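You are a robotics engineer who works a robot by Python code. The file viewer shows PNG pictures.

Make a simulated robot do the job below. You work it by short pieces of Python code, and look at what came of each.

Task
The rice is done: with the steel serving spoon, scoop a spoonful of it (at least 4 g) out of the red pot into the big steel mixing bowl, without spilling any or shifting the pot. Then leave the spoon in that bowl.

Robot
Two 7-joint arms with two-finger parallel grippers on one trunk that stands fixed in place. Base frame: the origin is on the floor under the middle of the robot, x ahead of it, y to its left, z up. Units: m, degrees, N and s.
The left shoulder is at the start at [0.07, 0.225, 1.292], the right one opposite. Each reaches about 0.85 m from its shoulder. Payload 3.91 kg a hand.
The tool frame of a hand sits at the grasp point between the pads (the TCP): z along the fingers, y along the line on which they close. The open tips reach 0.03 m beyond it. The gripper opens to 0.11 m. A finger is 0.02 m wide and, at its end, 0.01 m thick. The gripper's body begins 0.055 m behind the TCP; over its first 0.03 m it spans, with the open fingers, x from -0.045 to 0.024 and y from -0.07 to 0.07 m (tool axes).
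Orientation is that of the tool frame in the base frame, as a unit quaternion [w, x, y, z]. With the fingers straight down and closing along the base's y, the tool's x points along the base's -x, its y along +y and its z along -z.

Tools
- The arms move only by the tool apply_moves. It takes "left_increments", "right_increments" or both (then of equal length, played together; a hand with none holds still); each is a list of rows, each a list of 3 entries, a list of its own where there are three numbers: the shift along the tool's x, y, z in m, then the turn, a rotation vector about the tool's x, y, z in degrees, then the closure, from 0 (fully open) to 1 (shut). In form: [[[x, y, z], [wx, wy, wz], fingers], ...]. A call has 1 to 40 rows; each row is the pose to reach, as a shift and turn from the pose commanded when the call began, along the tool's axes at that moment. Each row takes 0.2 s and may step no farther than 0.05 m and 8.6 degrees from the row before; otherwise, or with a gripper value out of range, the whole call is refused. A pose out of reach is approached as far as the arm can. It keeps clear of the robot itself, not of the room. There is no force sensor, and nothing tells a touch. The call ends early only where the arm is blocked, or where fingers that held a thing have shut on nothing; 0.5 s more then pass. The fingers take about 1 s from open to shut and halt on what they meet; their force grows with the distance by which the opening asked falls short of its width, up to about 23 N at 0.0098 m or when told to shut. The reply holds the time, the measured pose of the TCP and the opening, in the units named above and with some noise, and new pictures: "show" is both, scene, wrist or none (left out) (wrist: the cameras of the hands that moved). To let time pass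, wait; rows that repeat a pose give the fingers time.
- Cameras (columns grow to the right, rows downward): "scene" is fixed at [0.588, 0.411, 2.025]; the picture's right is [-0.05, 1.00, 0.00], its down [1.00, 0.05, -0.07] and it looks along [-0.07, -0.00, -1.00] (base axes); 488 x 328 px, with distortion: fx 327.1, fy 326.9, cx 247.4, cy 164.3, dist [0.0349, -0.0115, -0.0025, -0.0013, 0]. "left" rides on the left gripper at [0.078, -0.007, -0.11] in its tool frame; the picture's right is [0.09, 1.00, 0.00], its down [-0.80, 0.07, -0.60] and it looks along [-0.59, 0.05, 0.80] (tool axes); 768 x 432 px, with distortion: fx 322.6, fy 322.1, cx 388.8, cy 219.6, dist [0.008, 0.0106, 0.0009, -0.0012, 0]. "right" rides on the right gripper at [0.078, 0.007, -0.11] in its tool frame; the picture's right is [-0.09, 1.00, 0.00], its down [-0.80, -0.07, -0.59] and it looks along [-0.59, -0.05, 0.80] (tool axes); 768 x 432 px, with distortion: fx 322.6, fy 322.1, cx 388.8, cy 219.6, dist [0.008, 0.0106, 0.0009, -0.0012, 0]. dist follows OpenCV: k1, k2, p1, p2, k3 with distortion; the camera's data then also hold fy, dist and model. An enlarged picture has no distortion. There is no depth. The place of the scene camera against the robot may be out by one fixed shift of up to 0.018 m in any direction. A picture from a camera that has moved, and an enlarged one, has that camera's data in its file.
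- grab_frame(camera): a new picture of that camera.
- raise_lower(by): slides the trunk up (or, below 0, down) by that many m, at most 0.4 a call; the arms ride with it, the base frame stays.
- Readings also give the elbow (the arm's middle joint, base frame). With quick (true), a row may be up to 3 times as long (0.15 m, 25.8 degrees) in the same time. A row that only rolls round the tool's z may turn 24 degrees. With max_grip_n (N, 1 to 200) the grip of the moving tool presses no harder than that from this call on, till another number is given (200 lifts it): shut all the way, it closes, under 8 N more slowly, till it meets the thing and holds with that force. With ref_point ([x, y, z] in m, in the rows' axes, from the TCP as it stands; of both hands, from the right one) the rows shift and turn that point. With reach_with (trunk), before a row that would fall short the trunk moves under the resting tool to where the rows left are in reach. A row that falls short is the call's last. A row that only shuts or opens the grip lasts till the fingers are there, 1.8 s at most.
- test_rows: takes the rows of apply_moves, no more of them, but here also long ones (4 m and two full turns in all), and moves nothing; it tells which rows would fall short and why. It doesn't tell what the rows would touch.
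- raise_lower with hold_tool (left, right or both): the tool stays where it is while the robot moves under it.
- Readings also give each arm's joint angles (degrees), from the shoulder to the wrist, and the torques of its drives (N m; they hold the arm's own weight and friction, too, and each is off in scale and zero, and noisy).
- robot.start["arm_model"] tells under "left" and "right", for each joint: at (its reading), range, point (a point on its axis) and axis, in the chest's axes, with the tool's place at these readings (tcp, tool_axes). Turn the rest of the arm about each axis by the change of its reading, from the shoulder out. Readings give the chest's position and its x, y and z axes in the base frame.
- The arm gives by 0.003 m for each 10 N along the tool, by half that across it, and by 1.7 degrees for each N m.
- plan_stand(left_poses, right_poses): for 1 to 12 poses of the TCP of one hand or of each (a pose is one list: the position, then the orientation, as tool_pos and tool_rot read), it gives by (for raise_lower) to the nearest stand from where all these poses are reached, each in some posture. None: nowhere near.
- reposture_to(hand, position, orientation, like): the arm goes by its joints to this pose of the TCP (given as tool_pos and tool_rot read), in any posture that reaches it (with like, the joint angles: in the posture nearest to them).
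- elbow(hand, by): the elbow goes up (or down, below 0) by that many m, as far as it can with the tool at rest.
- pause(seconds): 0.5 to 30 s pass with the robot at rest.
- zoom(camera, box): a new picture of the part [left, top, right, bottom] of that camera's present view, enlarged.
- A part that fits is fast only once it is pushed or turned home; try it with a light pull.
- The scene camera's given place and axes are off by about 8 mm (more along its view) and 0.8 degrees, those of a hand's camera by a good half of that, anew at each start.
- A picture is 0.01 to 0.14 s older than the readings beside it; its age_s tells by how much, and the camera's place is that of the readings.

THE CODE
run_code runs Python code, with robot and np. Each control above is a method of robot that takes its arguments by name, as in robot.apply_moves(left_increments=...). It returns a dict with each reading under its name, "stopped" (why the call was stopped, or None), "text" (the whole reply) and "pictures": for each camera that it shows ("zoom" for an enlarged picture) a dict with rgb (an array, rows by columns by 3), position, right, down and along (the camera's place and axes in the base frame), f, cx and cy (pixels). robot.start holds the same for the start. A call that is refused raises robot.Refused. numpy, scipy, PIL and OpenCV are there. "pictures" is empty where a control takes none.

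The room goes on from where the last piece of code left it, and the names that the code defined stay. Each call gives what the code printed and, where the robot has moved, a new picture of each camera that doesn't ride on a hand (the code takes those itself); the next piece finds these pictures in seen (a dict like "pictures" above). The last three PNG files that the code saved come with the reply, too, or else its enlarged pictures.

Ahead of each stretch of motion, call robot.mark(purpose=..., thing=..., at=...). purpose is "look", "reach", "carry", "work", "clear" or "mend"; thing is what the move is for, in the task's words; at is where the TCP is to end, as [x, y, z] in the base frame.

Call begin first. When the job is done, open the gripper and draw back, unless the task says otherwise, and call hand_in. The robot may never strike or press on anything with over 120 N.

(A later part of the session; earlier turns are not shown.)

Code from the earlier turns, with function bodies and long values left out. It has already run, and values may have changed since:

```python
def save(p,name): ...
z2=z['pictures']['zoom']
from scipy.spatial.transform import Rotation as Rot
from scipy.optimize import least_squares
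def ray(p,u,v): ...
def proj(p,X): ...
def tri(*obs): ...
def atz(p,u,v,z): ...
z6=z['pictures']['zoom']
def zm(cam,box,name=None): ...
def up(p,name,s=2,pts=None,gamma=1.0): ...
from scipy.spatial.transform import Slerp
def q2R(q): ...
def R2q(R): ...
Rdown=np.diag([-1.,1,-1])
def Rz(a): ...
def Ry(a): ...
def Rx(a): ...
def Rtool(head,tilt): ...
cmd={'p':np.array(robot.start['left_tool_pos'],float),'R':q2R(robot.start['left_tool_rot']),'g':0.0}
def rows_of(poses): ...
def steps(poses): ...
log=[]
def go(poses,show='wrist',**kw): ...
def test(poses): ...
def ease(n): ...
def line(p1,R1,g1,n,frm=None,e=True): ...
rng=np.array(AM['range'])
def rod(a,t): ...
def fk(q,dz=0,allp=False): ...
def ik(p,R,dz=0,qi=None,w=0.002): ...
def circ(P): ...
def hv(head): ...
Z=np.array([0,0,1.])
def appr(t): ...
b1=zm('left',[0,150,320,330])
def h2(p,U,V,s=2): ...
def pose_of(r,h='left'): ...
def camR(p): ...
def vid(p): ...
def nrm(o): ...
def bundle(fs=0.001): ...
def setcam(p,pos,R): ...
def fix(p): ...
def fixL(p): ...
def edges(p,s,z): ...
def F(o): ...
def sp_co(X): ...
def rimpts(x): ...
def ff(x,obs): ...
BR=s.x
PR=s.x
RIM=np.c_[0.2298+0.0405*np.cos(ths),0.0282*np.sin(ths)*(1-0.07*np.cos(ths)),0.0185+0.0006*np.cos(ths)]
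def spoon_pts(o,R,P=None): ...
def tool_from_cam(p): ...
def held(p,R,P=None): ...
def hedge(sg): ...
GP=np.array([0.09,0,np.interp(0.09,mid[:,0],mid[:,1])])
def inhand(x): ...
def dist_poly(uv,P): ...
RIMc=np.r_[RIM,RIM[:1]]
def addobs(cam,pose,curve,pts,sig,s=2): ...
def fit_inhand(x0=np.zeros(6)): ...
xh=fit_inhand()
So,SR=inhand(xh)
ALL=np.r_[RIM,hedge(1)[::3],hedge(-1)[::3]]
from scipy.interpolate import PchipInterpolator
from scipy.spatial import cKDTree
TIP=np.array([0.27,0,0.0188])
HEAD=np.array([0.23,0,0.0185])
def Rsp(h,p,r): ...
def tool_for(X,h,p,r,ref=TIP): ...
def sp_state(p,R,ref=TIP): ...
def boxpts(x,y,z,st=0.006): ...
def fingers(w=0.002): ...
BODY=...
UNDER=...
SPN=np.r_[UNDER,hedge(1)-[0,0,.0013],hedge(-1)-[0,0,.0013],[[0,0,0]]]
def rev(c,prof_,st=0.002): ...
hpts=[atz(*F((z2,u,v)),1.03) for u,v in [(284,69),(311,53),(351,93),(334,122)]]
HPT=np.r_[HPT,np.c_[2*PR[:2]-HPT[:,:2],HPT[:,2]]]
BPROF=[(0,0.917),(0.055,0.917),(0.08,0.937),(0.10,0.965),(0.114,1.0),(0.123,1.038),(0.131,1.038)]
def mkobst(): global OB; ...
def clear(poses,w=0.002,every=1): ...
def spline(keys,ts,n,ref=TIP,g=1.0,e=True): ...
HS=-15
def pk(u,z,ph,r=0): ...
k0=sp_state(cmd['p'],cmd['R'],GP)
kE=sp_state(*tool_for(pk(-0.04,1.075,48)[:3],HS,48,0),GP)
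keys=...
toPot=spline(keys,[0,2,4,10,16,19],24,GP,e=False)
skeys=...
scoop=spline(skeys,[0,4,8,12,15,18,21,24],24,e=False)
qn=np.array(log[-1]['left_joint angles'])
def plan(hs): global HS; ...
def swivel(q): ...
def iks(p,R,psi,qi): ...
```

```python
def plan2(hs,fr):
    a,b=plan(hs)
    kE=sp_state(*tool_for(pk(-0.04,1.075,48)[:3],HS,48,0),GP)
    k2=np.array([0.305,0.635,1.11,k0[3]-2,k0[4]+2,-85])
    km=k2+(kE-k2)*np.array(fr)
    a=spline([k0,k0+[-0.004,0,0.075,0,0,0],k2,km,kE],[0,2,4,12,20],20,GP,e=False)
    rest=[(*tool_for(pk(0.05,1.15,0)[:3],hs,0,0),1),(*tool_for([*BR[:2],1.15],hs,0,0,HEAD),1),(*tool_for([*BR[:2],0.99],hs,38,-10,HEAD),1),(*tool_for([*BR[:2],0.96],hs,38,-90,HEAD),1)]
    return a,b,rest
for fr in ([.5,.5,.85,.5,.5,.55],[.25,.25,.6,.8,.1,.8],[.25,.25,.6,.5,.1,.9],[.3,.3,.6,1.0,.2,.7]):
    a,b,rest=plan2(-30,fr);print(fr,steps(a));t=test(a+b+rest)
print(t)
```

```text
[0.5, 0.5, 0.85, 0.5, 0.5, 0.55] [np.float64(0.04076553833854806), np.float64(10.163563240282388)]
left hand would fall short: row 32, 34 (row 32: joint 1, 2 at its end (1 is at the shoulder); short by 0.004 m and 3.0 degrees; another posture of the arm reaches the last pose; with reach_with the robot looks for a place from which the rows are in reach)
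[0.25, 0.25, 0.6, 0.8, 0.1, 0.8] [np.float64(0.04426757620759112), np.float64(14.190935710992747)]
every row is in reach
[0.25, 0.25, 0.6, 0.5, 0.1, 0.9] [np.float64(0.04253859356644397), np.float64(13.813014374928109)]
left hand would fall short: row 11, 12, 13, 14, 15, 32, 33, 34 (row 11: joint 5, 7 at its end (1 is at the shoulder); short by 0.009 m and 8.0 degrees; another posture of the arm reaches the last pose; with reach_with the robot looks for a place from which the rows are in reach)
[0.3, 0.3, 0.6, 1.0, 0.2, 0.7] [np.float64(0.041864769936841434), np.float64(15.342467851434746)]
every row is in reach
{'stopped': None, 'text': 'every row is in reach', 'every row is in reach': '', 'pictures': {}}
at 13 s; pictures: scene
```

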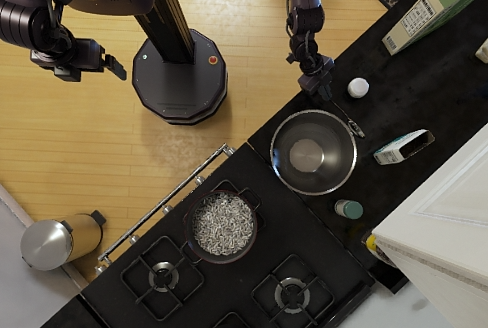

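```python
def retime(dense,dp=0.035,da=7.0,ramp=2):
    P=[(cmd['p'],cmd['R'],cmd['g'])]+list(dense)
    L=np.r_[0,np.cumsum([max(np.linalg.norm(b[0]-a[0])/dp,np.degrees(Rot.from_matrix(a[1].T@b[1]).magnitude())/da,1e-9) for a,b in zip(P[:-1],P[1:])])]
    n=int(np.ceil(L[-1]+ramp));i=np.arange(n)+0.5;v=np.minimum(1,np.minimum(i,n-i)/max(ramp,1e-6));t=np.minimum(np.cumsum(v)/v.sum()*L[-1],L[-1])
    sl=Slerp(L,Rot.from_matrix([x[1] for x in P]));A=np.array([np.r_[x[0],x[2]] for x in P])
    return [(np.array([np.interp(x,L,A[:,k]) for k in range(3)]),sl(x).as_matrix(),float(np.interp(x,L,A[:,3]))) for x in t]
a,b,rest=plan2(-30,[.3,.3,.6,1.0,.2,.7])
kE=sp_state(*tool_for(pk(-0.036,1.06,49)[:3],HS,49,0),GP)
k2=np.array([0.305,0.64,1.11,k0[3]-4,k0[4]+1,-86])
km=k2+(kE-k2)*np.array([.33,.33,.7,.9,.25,.68])
toPot=retime(spline([k0,k0+[-0.004,0,0.075,0,0,0],k2,km,kE],[0,2,4,12,20],200,GP,e=False));print(len(toPot),steps(toPot))
clear(toPot,every=2);test(toPot+b[1::2]+rest)
```

```text
26 [np.float64(0.034899150456798145), np.float64(6.979301031833658)]
0 [  0.435   0.776   0.987  38.46   -4.329 -88.848] sp-bowl 40 fi-bowl 61 bo-bowl 31
2 [  0.432   0.776   1.048  38.46   -4.329 -88.848] sp-bowl 24 fi-bowl 52 bo-bowl 73
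4 [  0.444   0.756   1.114  35.516  -3.59  -86.775] sp-bowl 50 fi-bowl 77
6 [  0.476   0.71    1.137  24.932  -1.743 -78.122] sp-bowl 71
8 [  0.501   0.669   1.144  14.433  -0.196 -68.874] 
10 [  0.52    0.628   1.147   4.288   1.417 -59.527] 
12 [  0.533   0.588   1.149  -5.443   3.219 -50.064] 
14 [  0.544   0.548   1.148 -14.574   5.394 -40.39 ] 
16 [  0.557   0.508   1.145 -22.356   8.555 -30.155] 
18 [  0.588   0.465   1.134 -25.962  15.445 -19.353] 
20 [  0.625   0.423   1.112 -28.235  25.336 -10.553] sp-pot 70
22 [  0.661   0.384   1.086 -29.58   37.018  -3.977] sp-pot 37
24 [  0.689   0.355   1.063 -29.994  47.511  -0.362] sp-pot 36
25 [  0.693   0.351   1.06  -30.     49.      0.   ] sp-pot 38
every row is in reach
at 13 s; pictures: scene
```

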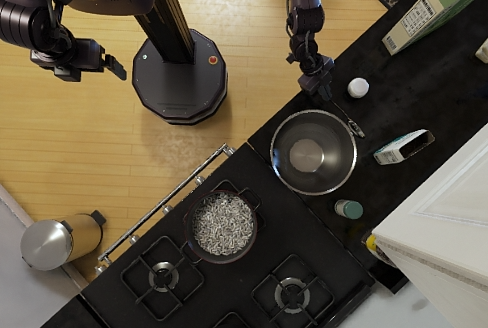

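```python
robot.mark(purpose='carry',thing='steel serving spoon',at=toPot[-1][0].tolist())
r=go(toPot); l7=r['pictures']['left']
p7,R7=tool_from_cam(l7);W=held(p7,R7,ALL);print(swivel(np.array(r['left_joint angles'])))
an=np.linspace(0,2*np.pi,90)
def ring(c,r,z): return np.c_[c[0]+r*np.cos(an),c[1]+r*np.sin(an),np.full(len(an),z)]
RG=np.r_[ring(PR,PR[3],PR[2]),ring(PR,0.098,0.987)]
up(l7,'a.png',2,proj(fixL(l7),np.r_[W,RG]),gamma=0.6)
s7=zm('scene',[180,160,300,270]);up(s7,'b.png',3,proj(fix(s7),np.r_[W,RG]),gamma=0.7)
r7=zm('right',[460,130,768,300]);up(r7,'c.png',2,proj(fix(r7),np.r_[W,RG]),gamma=0.7)
```

```text
stopped None clock 18.5 pos [0.559  0.3971 1.1994] err [-0.0016 -0.0014  0.0004] rot err [-0.067  -0.0784  0.0627] open 0.0021
 q [77.0, 77.2, -66.5, 121.3, -67.5, -59.4, 21.5] tau [11.6, 2.37, 9.36, -0.94, 0.86, -0.84, 0.12] elbow [0.1523, 0.5136, 1.2854] chest [0.0036, 0.0031, 1.2929]
89.46767779587945
at 18 s; pictures: scene, a.png, b.png, c.png
```

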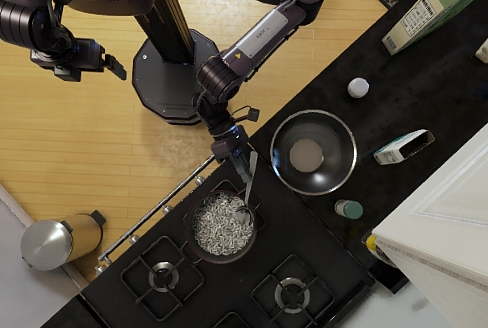

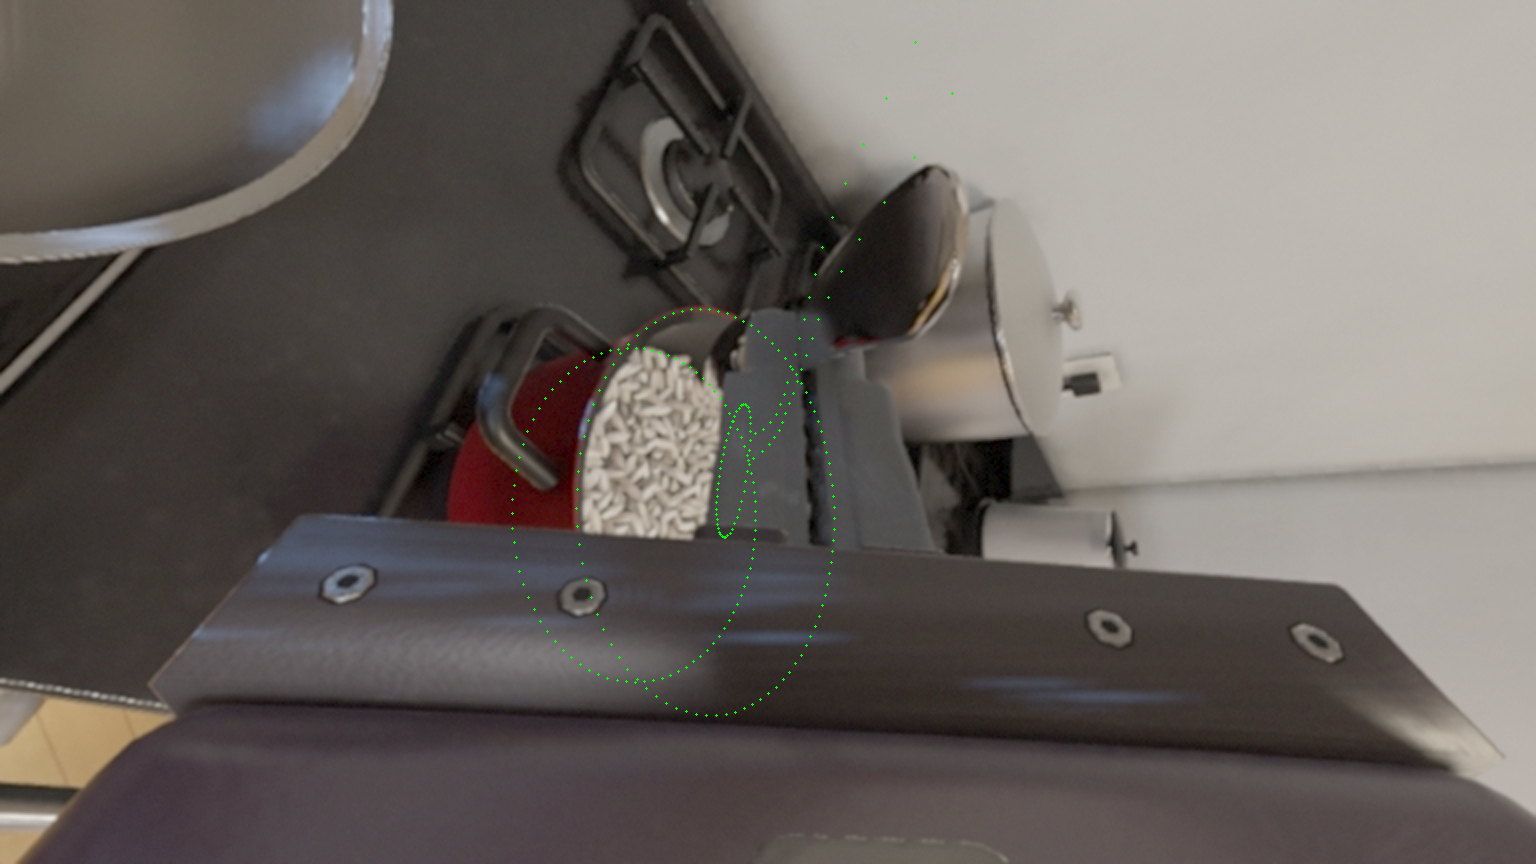

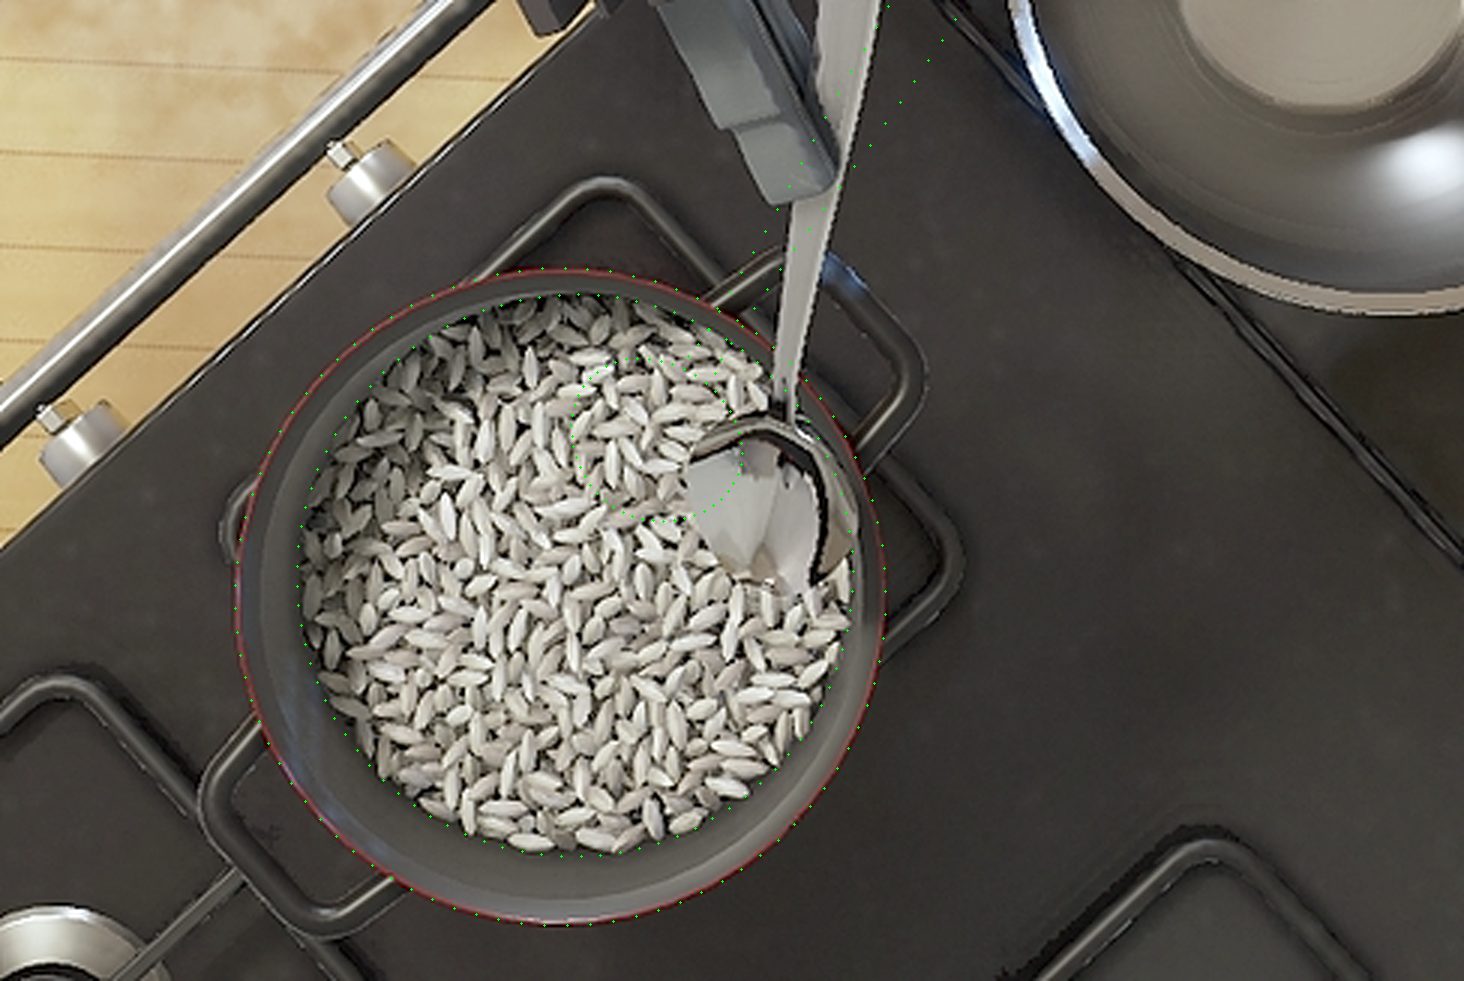

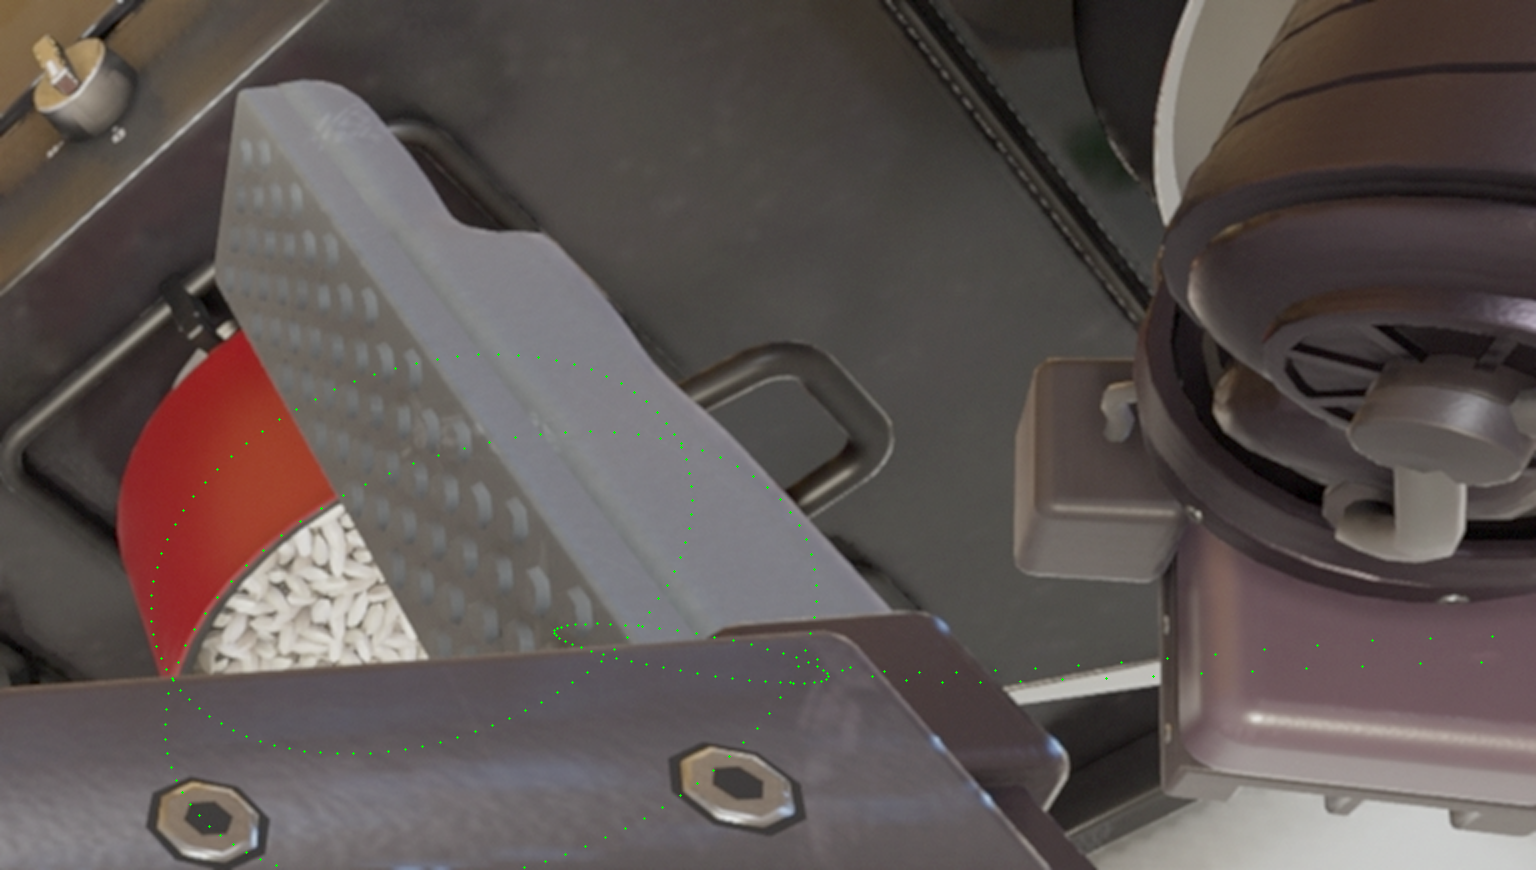

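```python
s7b=zm('scene',[218,145,278,190]);s7c=zm('scene',[215,186,275,228])
OBS=[]
addobs(fix(s7),(p7,R7),hedge(1),[(880,0),(857,110),(828,250),(797,390)],1,3)
addobs(fix(s7),(p7,R7),hedge(-1),[(819,0),(790,215),(780,310),(773,390)],1,3)
addobs(fix(s7),(p7,R7),RIMc,[(686,480),(700,535),(735,575),(770,586),(820,575),(853,540),(855,485),(825,440),(740,418),(700,442)],1.5,3)
addobs(fix(r7),(p7,R7),(hedge(1)+hedge(-1))/2,[(1020,692),(1150,675)],4)
addobs(fixL(l7),(p7,R7),hedge(1),[(930,168),(880,203),(830,256)],2)
addobs(fixL(l7),(p7,R7),hedge(-1),[(905,338),(850,339)],2)
def fit_inhand(x0):
    def f(x):
        o_,R_=inhand(x);r=[]
        for cam,(p,R),cv,uv,sg in OBS: r.append(dist_poly(uv,proj(cam,(cv@R_.T+o_)@R.T+p))/sg)
        return np.r_[r,x/np.array([0.01,0.0007,0.01,0.04,1,0.04])]
    s=least_squares(f,x0,x_scale=[.001]*3+[.01]*3);print(s.x[:3],np.degrees(s.x[3:]),np.round(s.fun,1));return s.x
xh=fit_inhand(xh+[0,0,0,0,0.26,0]);So,SR=inhand(xh);print(So,SR,sp_state(p7,R7))
PADS=boxpts((-.01,.01),(0.011,0.0111),(0.03,0.0299),0.004)
W=np.r_[held(p7,R7,ALL),PADS@R7.T+p7]
up(s7b,'a.png',2,proj(fix(s7b),W),gamma=0.7);up(s7c,'b.png',2,proj(fix(s7c),W),gamma=0.7)
a7=zm('left',[290,70,530,230]);up(a7,'c.png',2,proj(fixL(a7),W),gamma=0.5)
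```

```text
[-0.0009  0.      0.0022] [ 0.5568 13.1791 -1.523 ] [ 0.7  1.   1.1  0.3  0.7  1.7  0.6  0.8  0.2  0.5  0.7  0.2  0.6  0.2
  0.6  0.6  0.9  0.7  0.9  0.2  0.4  0.3  0.1  0.9  2.7 -0.1  0.   0.2
  0.2  0.2 -0.7]
[ 0.0548  0.0055 -0.0458] [[-0.5672  0.8206 -0.0701]
 [-0.16   -0.0263  0.9868]
 [ 0.8079  0.5709  0.1462]] [ 0.7145  0.3989  1.0695 -5.0821 45.4381 13.5926]
at 18 s; pictures: a.png, b.png, c.png
```

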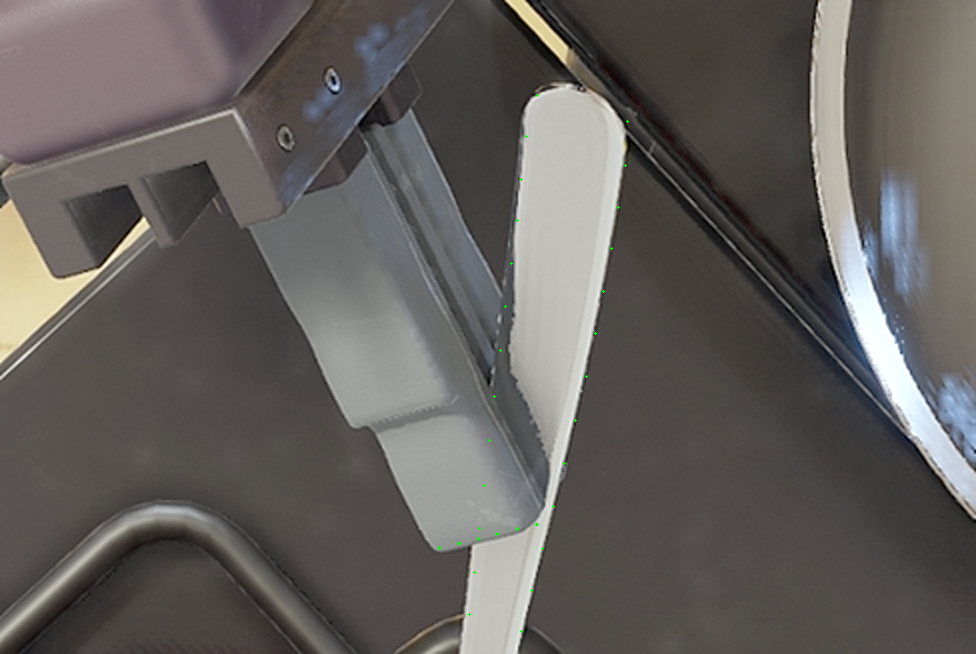

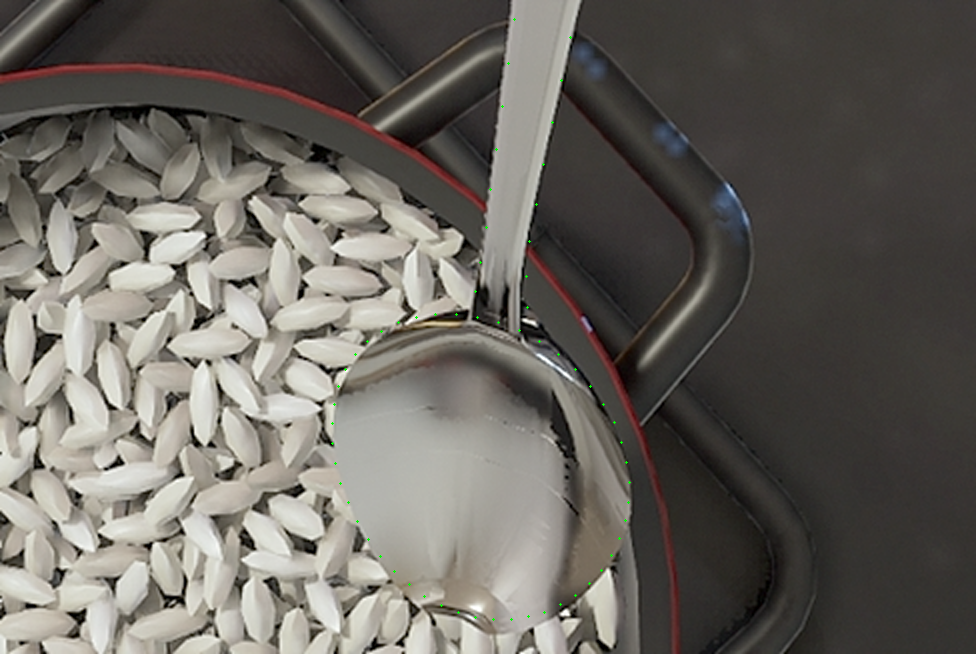

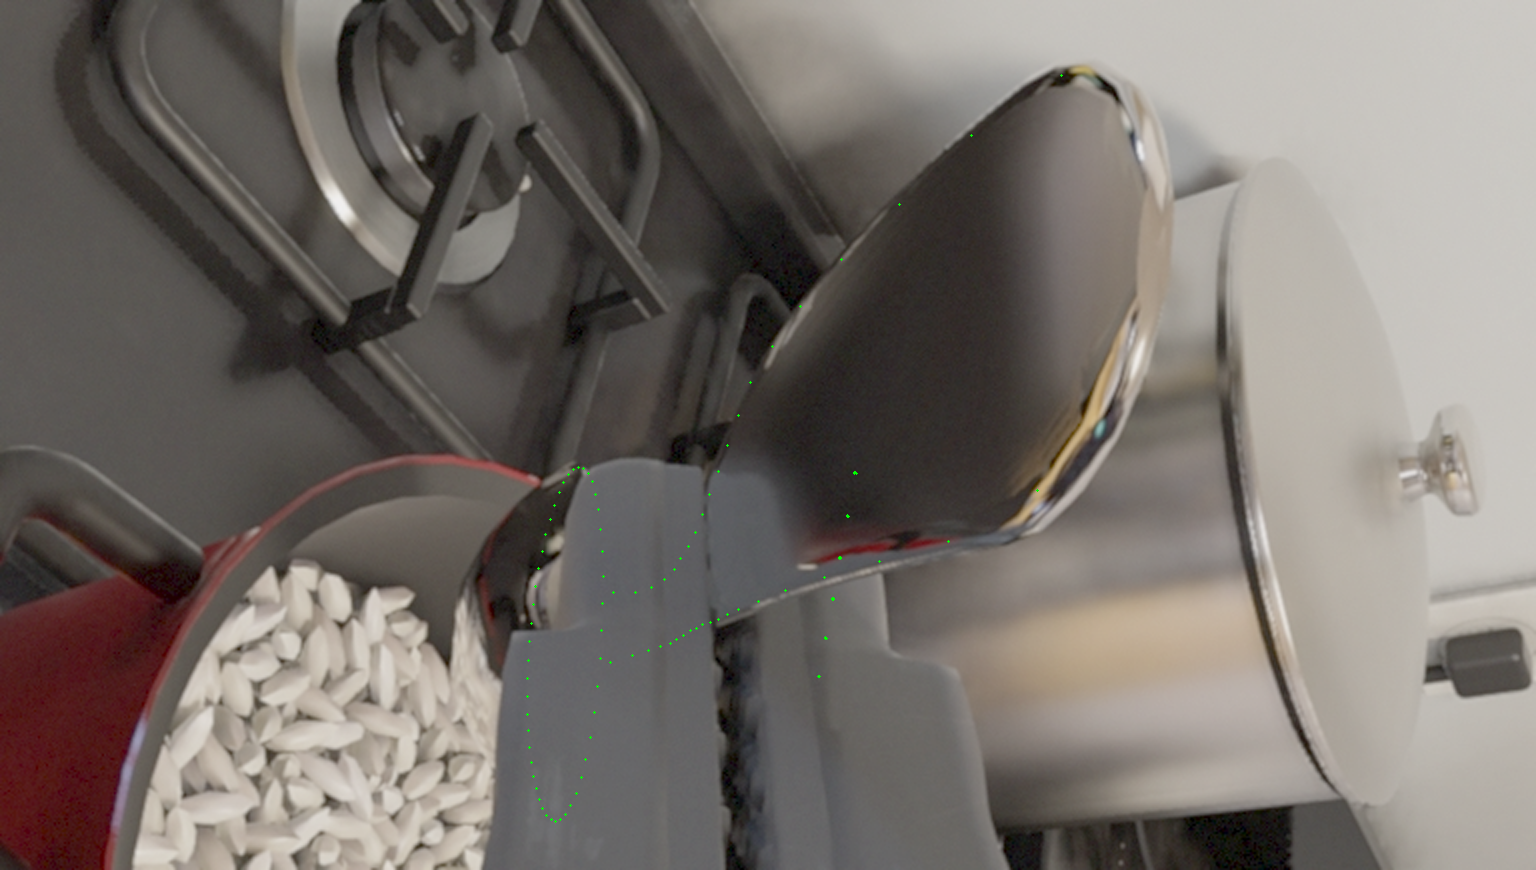

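```python
HS=-14
kc=sp_state(cmd['p'],cmd['R']);print(kc)
OFF=np.array([0.0015,0.001,0,0,0,0])
skeys=np.array([kc-OFF,pk(-0.03,1.015,50),pk(-0.02,0.985,51),pk(0.008,0.964,47),pk(0.048,0.963,41),pk(0.073,0.977,35),pk(0.078,1.0,27),pk(0.074,1.035,16),pk(0.06,1.082,3)])+OFF
tk=[0,6,8,11,15,18,21,24,27]
dense=spline(skeys,tk,270,e=False)
rest=[(*tool_for(pk(0.05,1.15,0)[:3],HS,0,0),1),(*tool_for([*BR[:2],1.15],HS,0,0,HEAD),1),(*tool_for([*BR[:2],0.99],HS,38,-10,HEAD),1),(*tool_for([*BR[:2],0.96],HS,38,-90,HEAD),1)]
clear(dense[9::10],every=2);test(dense[9::10]+rest)
```

```text
[ 0.7147  0.3995  1.0679 -5.1711 45.5412 13.5198]
0 [ 0.707  0.384  1.063 -7.613 46.434  9.78 ] sp-pot 32
2 [  0.699   0.36    1.047 -11.517  48.031   3.802] sp-pot 30
4 [  0.696   0.344   1.026 -13.704  49.396   0.454] sp-pot 23
6 [  0.7     0.34    1.    -14.     50.645  -0.   ] sp-pot 21
8 [  0.714   0.337   0.975 -14.     50.276   0.   ] sp-pot 21 fi-pot 52
10 [  0.733   0.332   0.964 -14.     47.      0.   ] sp-pot 19 fi-pot 29
12 [  0.753   0.327   0.963 -14.     44.159  -0.   ] sp-pot 20 fi-pot 19 bo-pot 77
14 [  0.772   0.322   0.963 -14.     41.      0.   ] sp-pot 20 fi-pot 13 bo-pot 62
16 [  0.791   0.317   0.971 -14.     37.188  -0.   ] sp-pot 27 fi-pot 13 bo-pot 50
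18 [  0.799   0.315   0.983 -14.     32.596  -0.   ] sp-pot 20 fi-pot 12 bo-pot 48
20 [  0.801   0.315   1.    -14.     27.      0.   ] sp-pot 18 fi-pot 12 bo-pot 51 bo-bowl 78
22 [  0.799   0.315   1.022 -14.     19.931   0.   ] sp-pot 20 fi-pot 11 bo-pot 56 bo-bowl 66
24 [  0.794   0.317   1.049 -14.     11.901   0.   ] sp-pot 26 fi-pot 16 bo-pot 62 bo-bowl 58
26 [  0.784   0.319   1.082 -14.      3.      0.   ] sp-pot 34 fi-pot 23 bo-pot 68 bo-bowl 56
every row is in reach
at 18 s; pictures: scene
```

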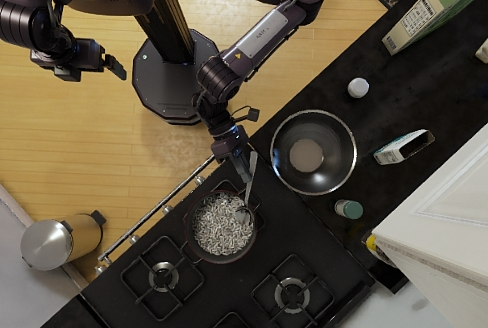

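```python
fS=PchipInterpolator(tk,skeys)
def at_t(ts): return [(*tool_for(k[:3],*k[3:]),1.0) for k in fS(ts)]
seg=at_t([0.4,1.3,2.4,3.6,4.8,6,7,7.8,8.5,9.2,9.9,10.6,11.3,12]);print(steps(seg))
robot.mark(purpose='work',thing='rice in the red pot',at=seg[-1][0].tolist())
r=go(seg)
def look(box=[180,170,280,268]):
    global lc,sc,pc,Rc
    lc=zm('left',[270,70,530,270]);pc,Rc=tool_from_cam(lc);W=np.r_[held(pc,Rc,ALL),ring(PR,PR[3],PR[2]),ring(BR,BR[3],BR[2])];print(sp_state(pc,Rc))
    up(lc,'a.png',2,proj(fixL(lc),W),gamma=0.6)
    sc=zm('scene',box);up(sc,'b.png',3,proj(fix(sc),W),gamma=0.7)
look()
```

```text
[np.float64(0.014828306085745426), np.float64(2.486714284924052)]
stopped None clock 21.6 pos [0.5933 0.3451 1.0986] err [ 0.001  -0.0026  0.001 ] rot err [0.2606 0.3968 0.1179] open 0.0015
 q [76.6, 67.2, -82.2, 113.3, -52.5, -62.8, 25.1] tau [12.63, 2.32, 8.55, 0.89, 0.87, -0.3, -0.01] elbow [0.203, 0.4974, 1.2641] chest [0.0033, 0.0026, 1.2936]
[  0.7422   0.3288   0.9662 -13.5782  45.8997   0.2164]
at 24 s; pictures: scene, a.png, b.png
```

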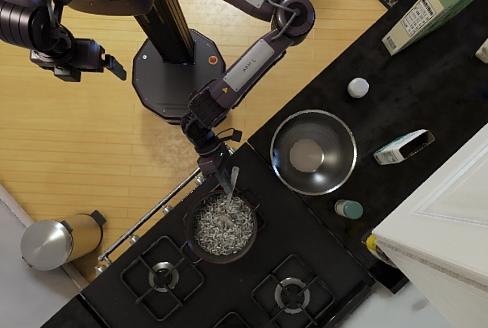

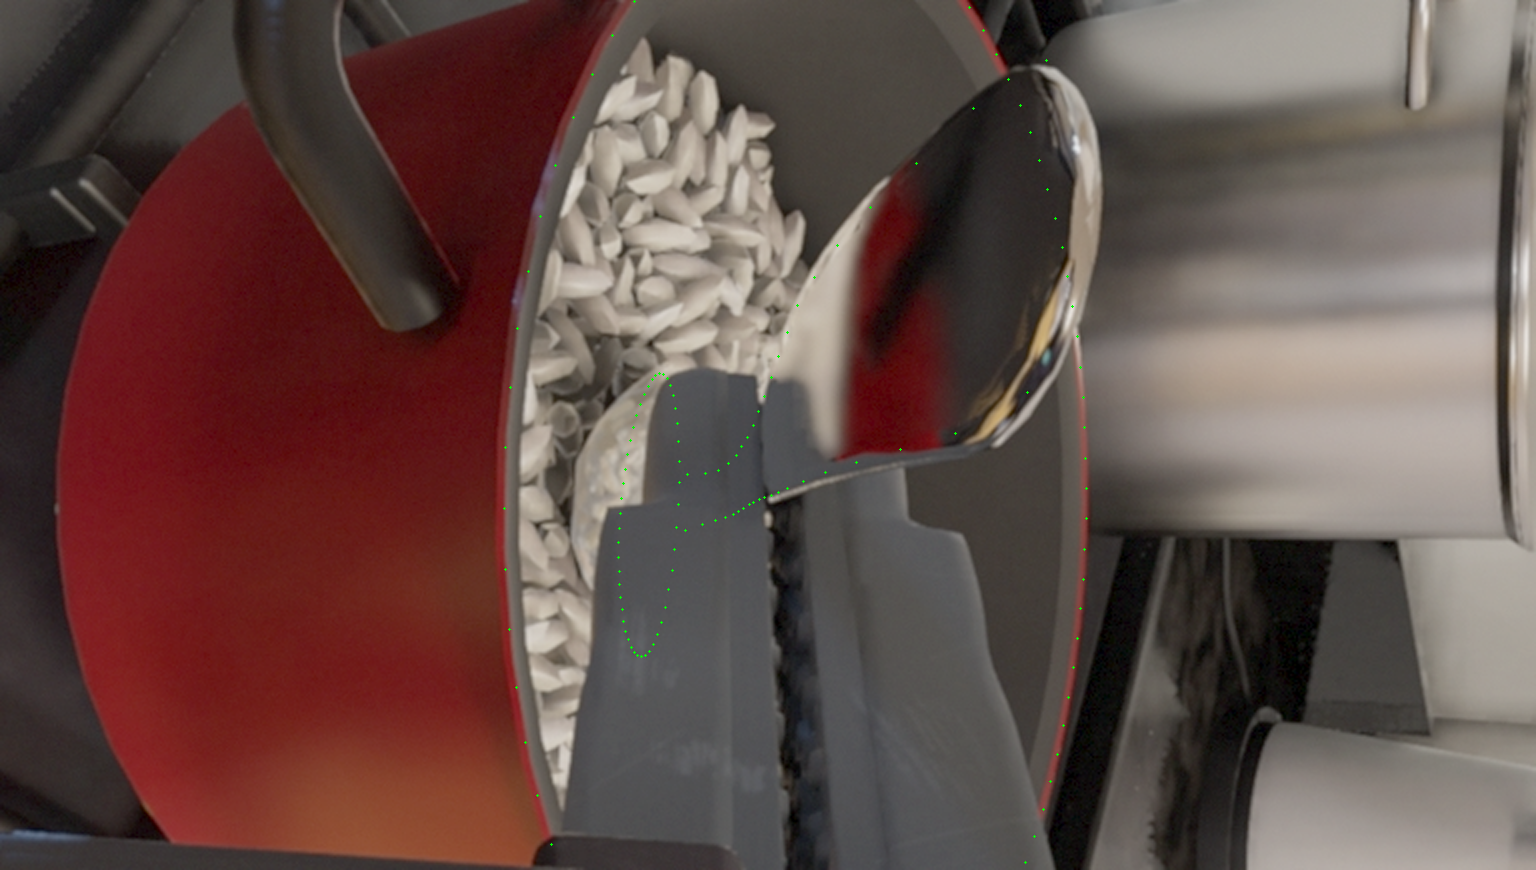

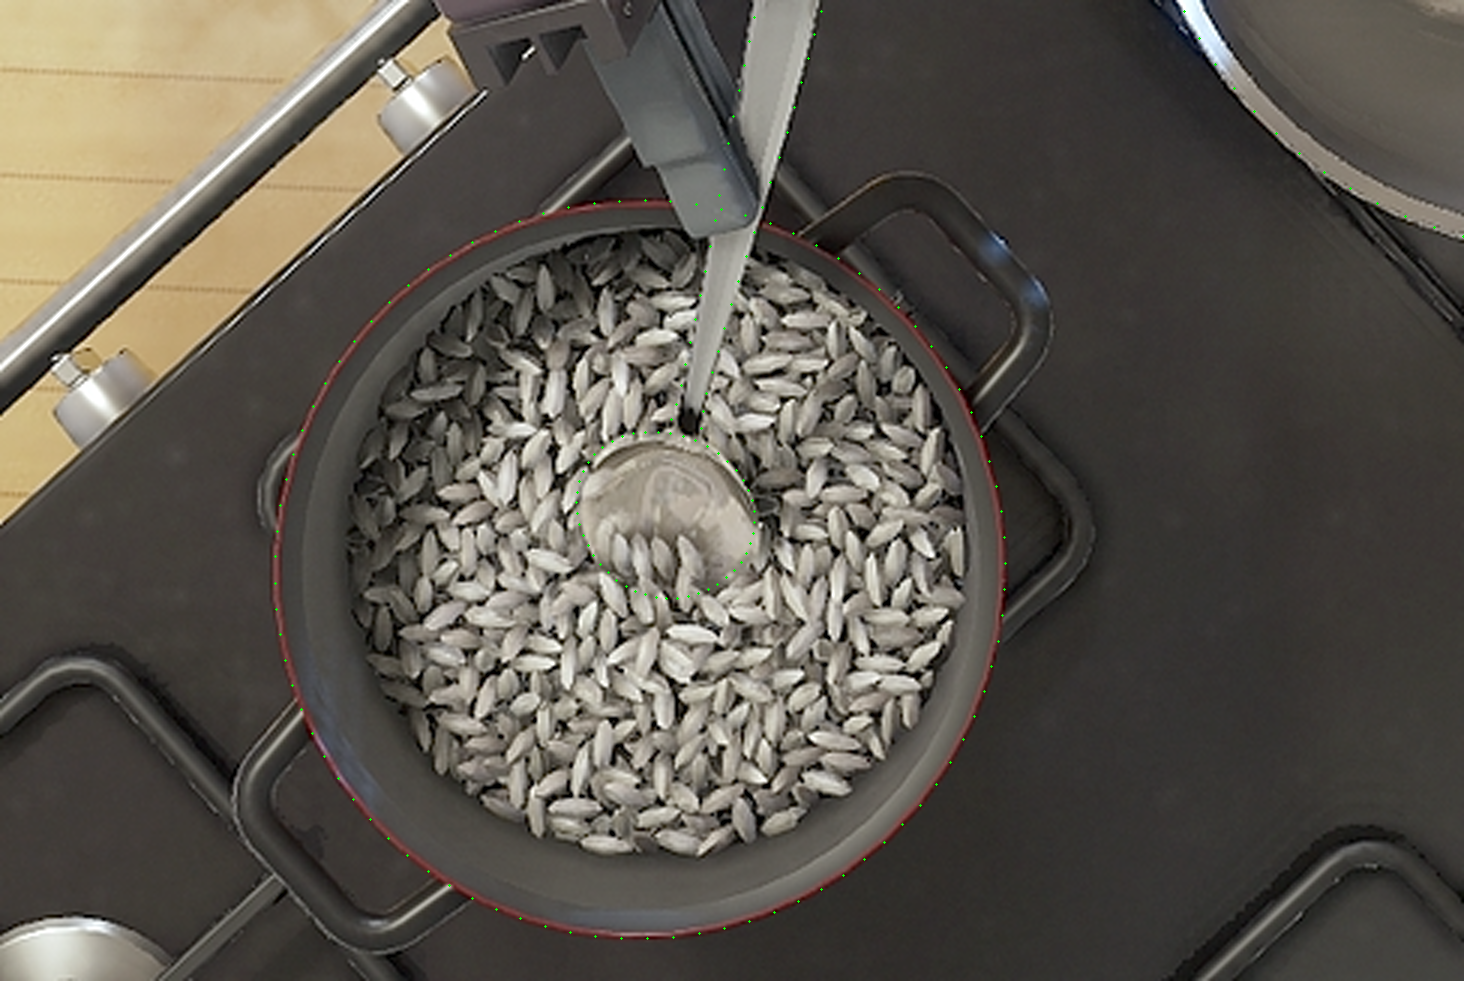

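```python
def hit_cyl(cam,U,V,r):
    o,dd=ray(*h2(cam,U,V));a=dd[:2]@dd[:2];b=(o[:2]-PR[:2])@dd[:2];c=((o[:2]-PR[:2])**2).sum()-r*r;D=b*b-a*c
    return [np.round((o+dd*(-b+s*np.sqrt(D))/a)[2],4) for s in (-1,1)] if D>0 else None
L=fixL(lc)
for r_ in (0.100,0.104,0.107): print(r_,[hit_cyl(L,U,V,r_)[0] for U,V in [(58,490),(80,320),(100,700),(497,520)]])
print('rice at wall',[hit_cyl(L,U,V,0.097)[1] for U,V in [(650,55),(710,85),(765,130),(800,230)]])
print('prong top',tri(h2(L,92,158),F((z6,497,247)),F(h2(b1,868,352))))
print('grains',tri(h2(L,665,236),h2(fix(sc),897,683,3)),tri(h2(fixL(a7),318,735),h2(fix(s7),785,697,3)))
print([ (r['left_joint torques']) for r in log[-2:]])
```

```text
0.1 [np.float64(0.9352), np.float64(0.9335), np.float64(0.9375), np.float64(1.038)]
0.104 [np.float64(0.9418), np.float64(0.9409), np.float64(0.9446), np.float64(1.0417)]
0.107 [np.float64(0.9468), np.float64(0.9464), np.float64(0.9499), np.float64(1.0445)]
rice at wall [np.float64(0.9878), np.float64(0.9908), np.float64(0.9936), np.float64(0.9873)]
prong top (array([0.6479, 0.4085, 0.9257]), [0.0032, 0.0005, 0.0028])
grains (array([0.7675, 0.4022, 0.9683]), [0.0081, 0.0081]) (array([0.766 , 0.3983, 0.9645]), [0.0104, 0.0104])
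[[11.6, 2.37, 9.36, -0.94, 0.86, -0.84, 0.12], [12.63, 2.32, 8.55, 0.89, 0.87, -0.3, -0.01]]
at 24 s; pictures: none, as the robot has not moved
```

```python
kc=sp_state(cmd['p'],cmd['R'])
skeys=np.array([kc-OFF,pk(0.048,0.956,42.5),pk(0.071,0.961,38.7),pk(0.080,0.98,32.3),pk(0.081,1.0,26.2),pk(0.076,1.035,15.5),pk(0.055,1.085,0)])+OFF
fS=PchipInterpolator([0,4,7,10,13,17,23],skeys)
seg=at_t([0.6]+list(np.arange(1.5,22,1.0))+[22.4,23]);print(steps(seg));clear(seg,every=3);t=test(seg)
if 'every' in t['text']:
    robot.mark(purpose='work',thing='rice in the red pot',at=seg[-1][0].tolist())
    r=go(seg);look()
    sh_=zm('scene',[196,205,250,250]);up(sh_,'c.png',3,gamma=0.8)
```

```text
[np.float64(0.0069536653757879), np.float64(2.778799664185021)]
0 [  0.747   0.328   0.961 -14.     45.267   0.   ] sp-pot 18 fi-pot 20
3 [  0.768   0.323   0.956 -14.     42.978  -0.   ] sp-pot 13 fi-pot 12 bo-pot 62
6 [  0.792   0.317   0.96  -14.     39.466   0.   ] sp-pot 16 fi-pot 10 bo-pot 45
9 [  0.802   0.314   0.977 -14.     33.387   0.   ] sp-pot 16 fi-pot 10 bo-pot 43
12 [  0.804   0.314   0.996 -14.     27.304   0.   ] sp-pot 15 fi-pot 9 bo-pot 47 bo-bowl 78
15 [  0.802   0.315   1.022 -14.     19.62   -0.   ] sp-pot 18 fi-pot 10 bo-pot 54 bo-bowl 65
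18 [  0.796   0.316   1.048 -14.     11.569   0.   ] sp-pot 24 fi-pot 13 bo-pot 61 bo-bowl 58
21 [  0.785   0.319   1.073 -14.      3.815   0.   ] sp-pot 27 fi-pot 16 bo-pot 67 bo-bowl 56
23 [  0.779   0.32    1.085 -14.      0.      0.   ] sp-pot 29 fi-pot 18 bo-pot 69 bo-bowl 56
every row is in reach
stopped None clock 34.3 pos [0.5769 0.3485 1.0717] err [-0.0022 -0.0025  0.0004] rot err [0.2556 0.0867 0.1999] open 0.0015
 q [51.4, 57.9, -101.3, 101.1, 84.3, -41.8, -44.4] tau [12.66, 5.69, 7.3, 2.06, 1.4, 0.93, 0.16] elbow [0.2068, 0.4691, 1.1805] chest [0.0049, 0.002, 1.2915]
[  0.7775   0.3207   1.0837 -13.7696   0.3472  -0.1371]
at 38 s; pictures: scene, a.png, b.png, c.png
```

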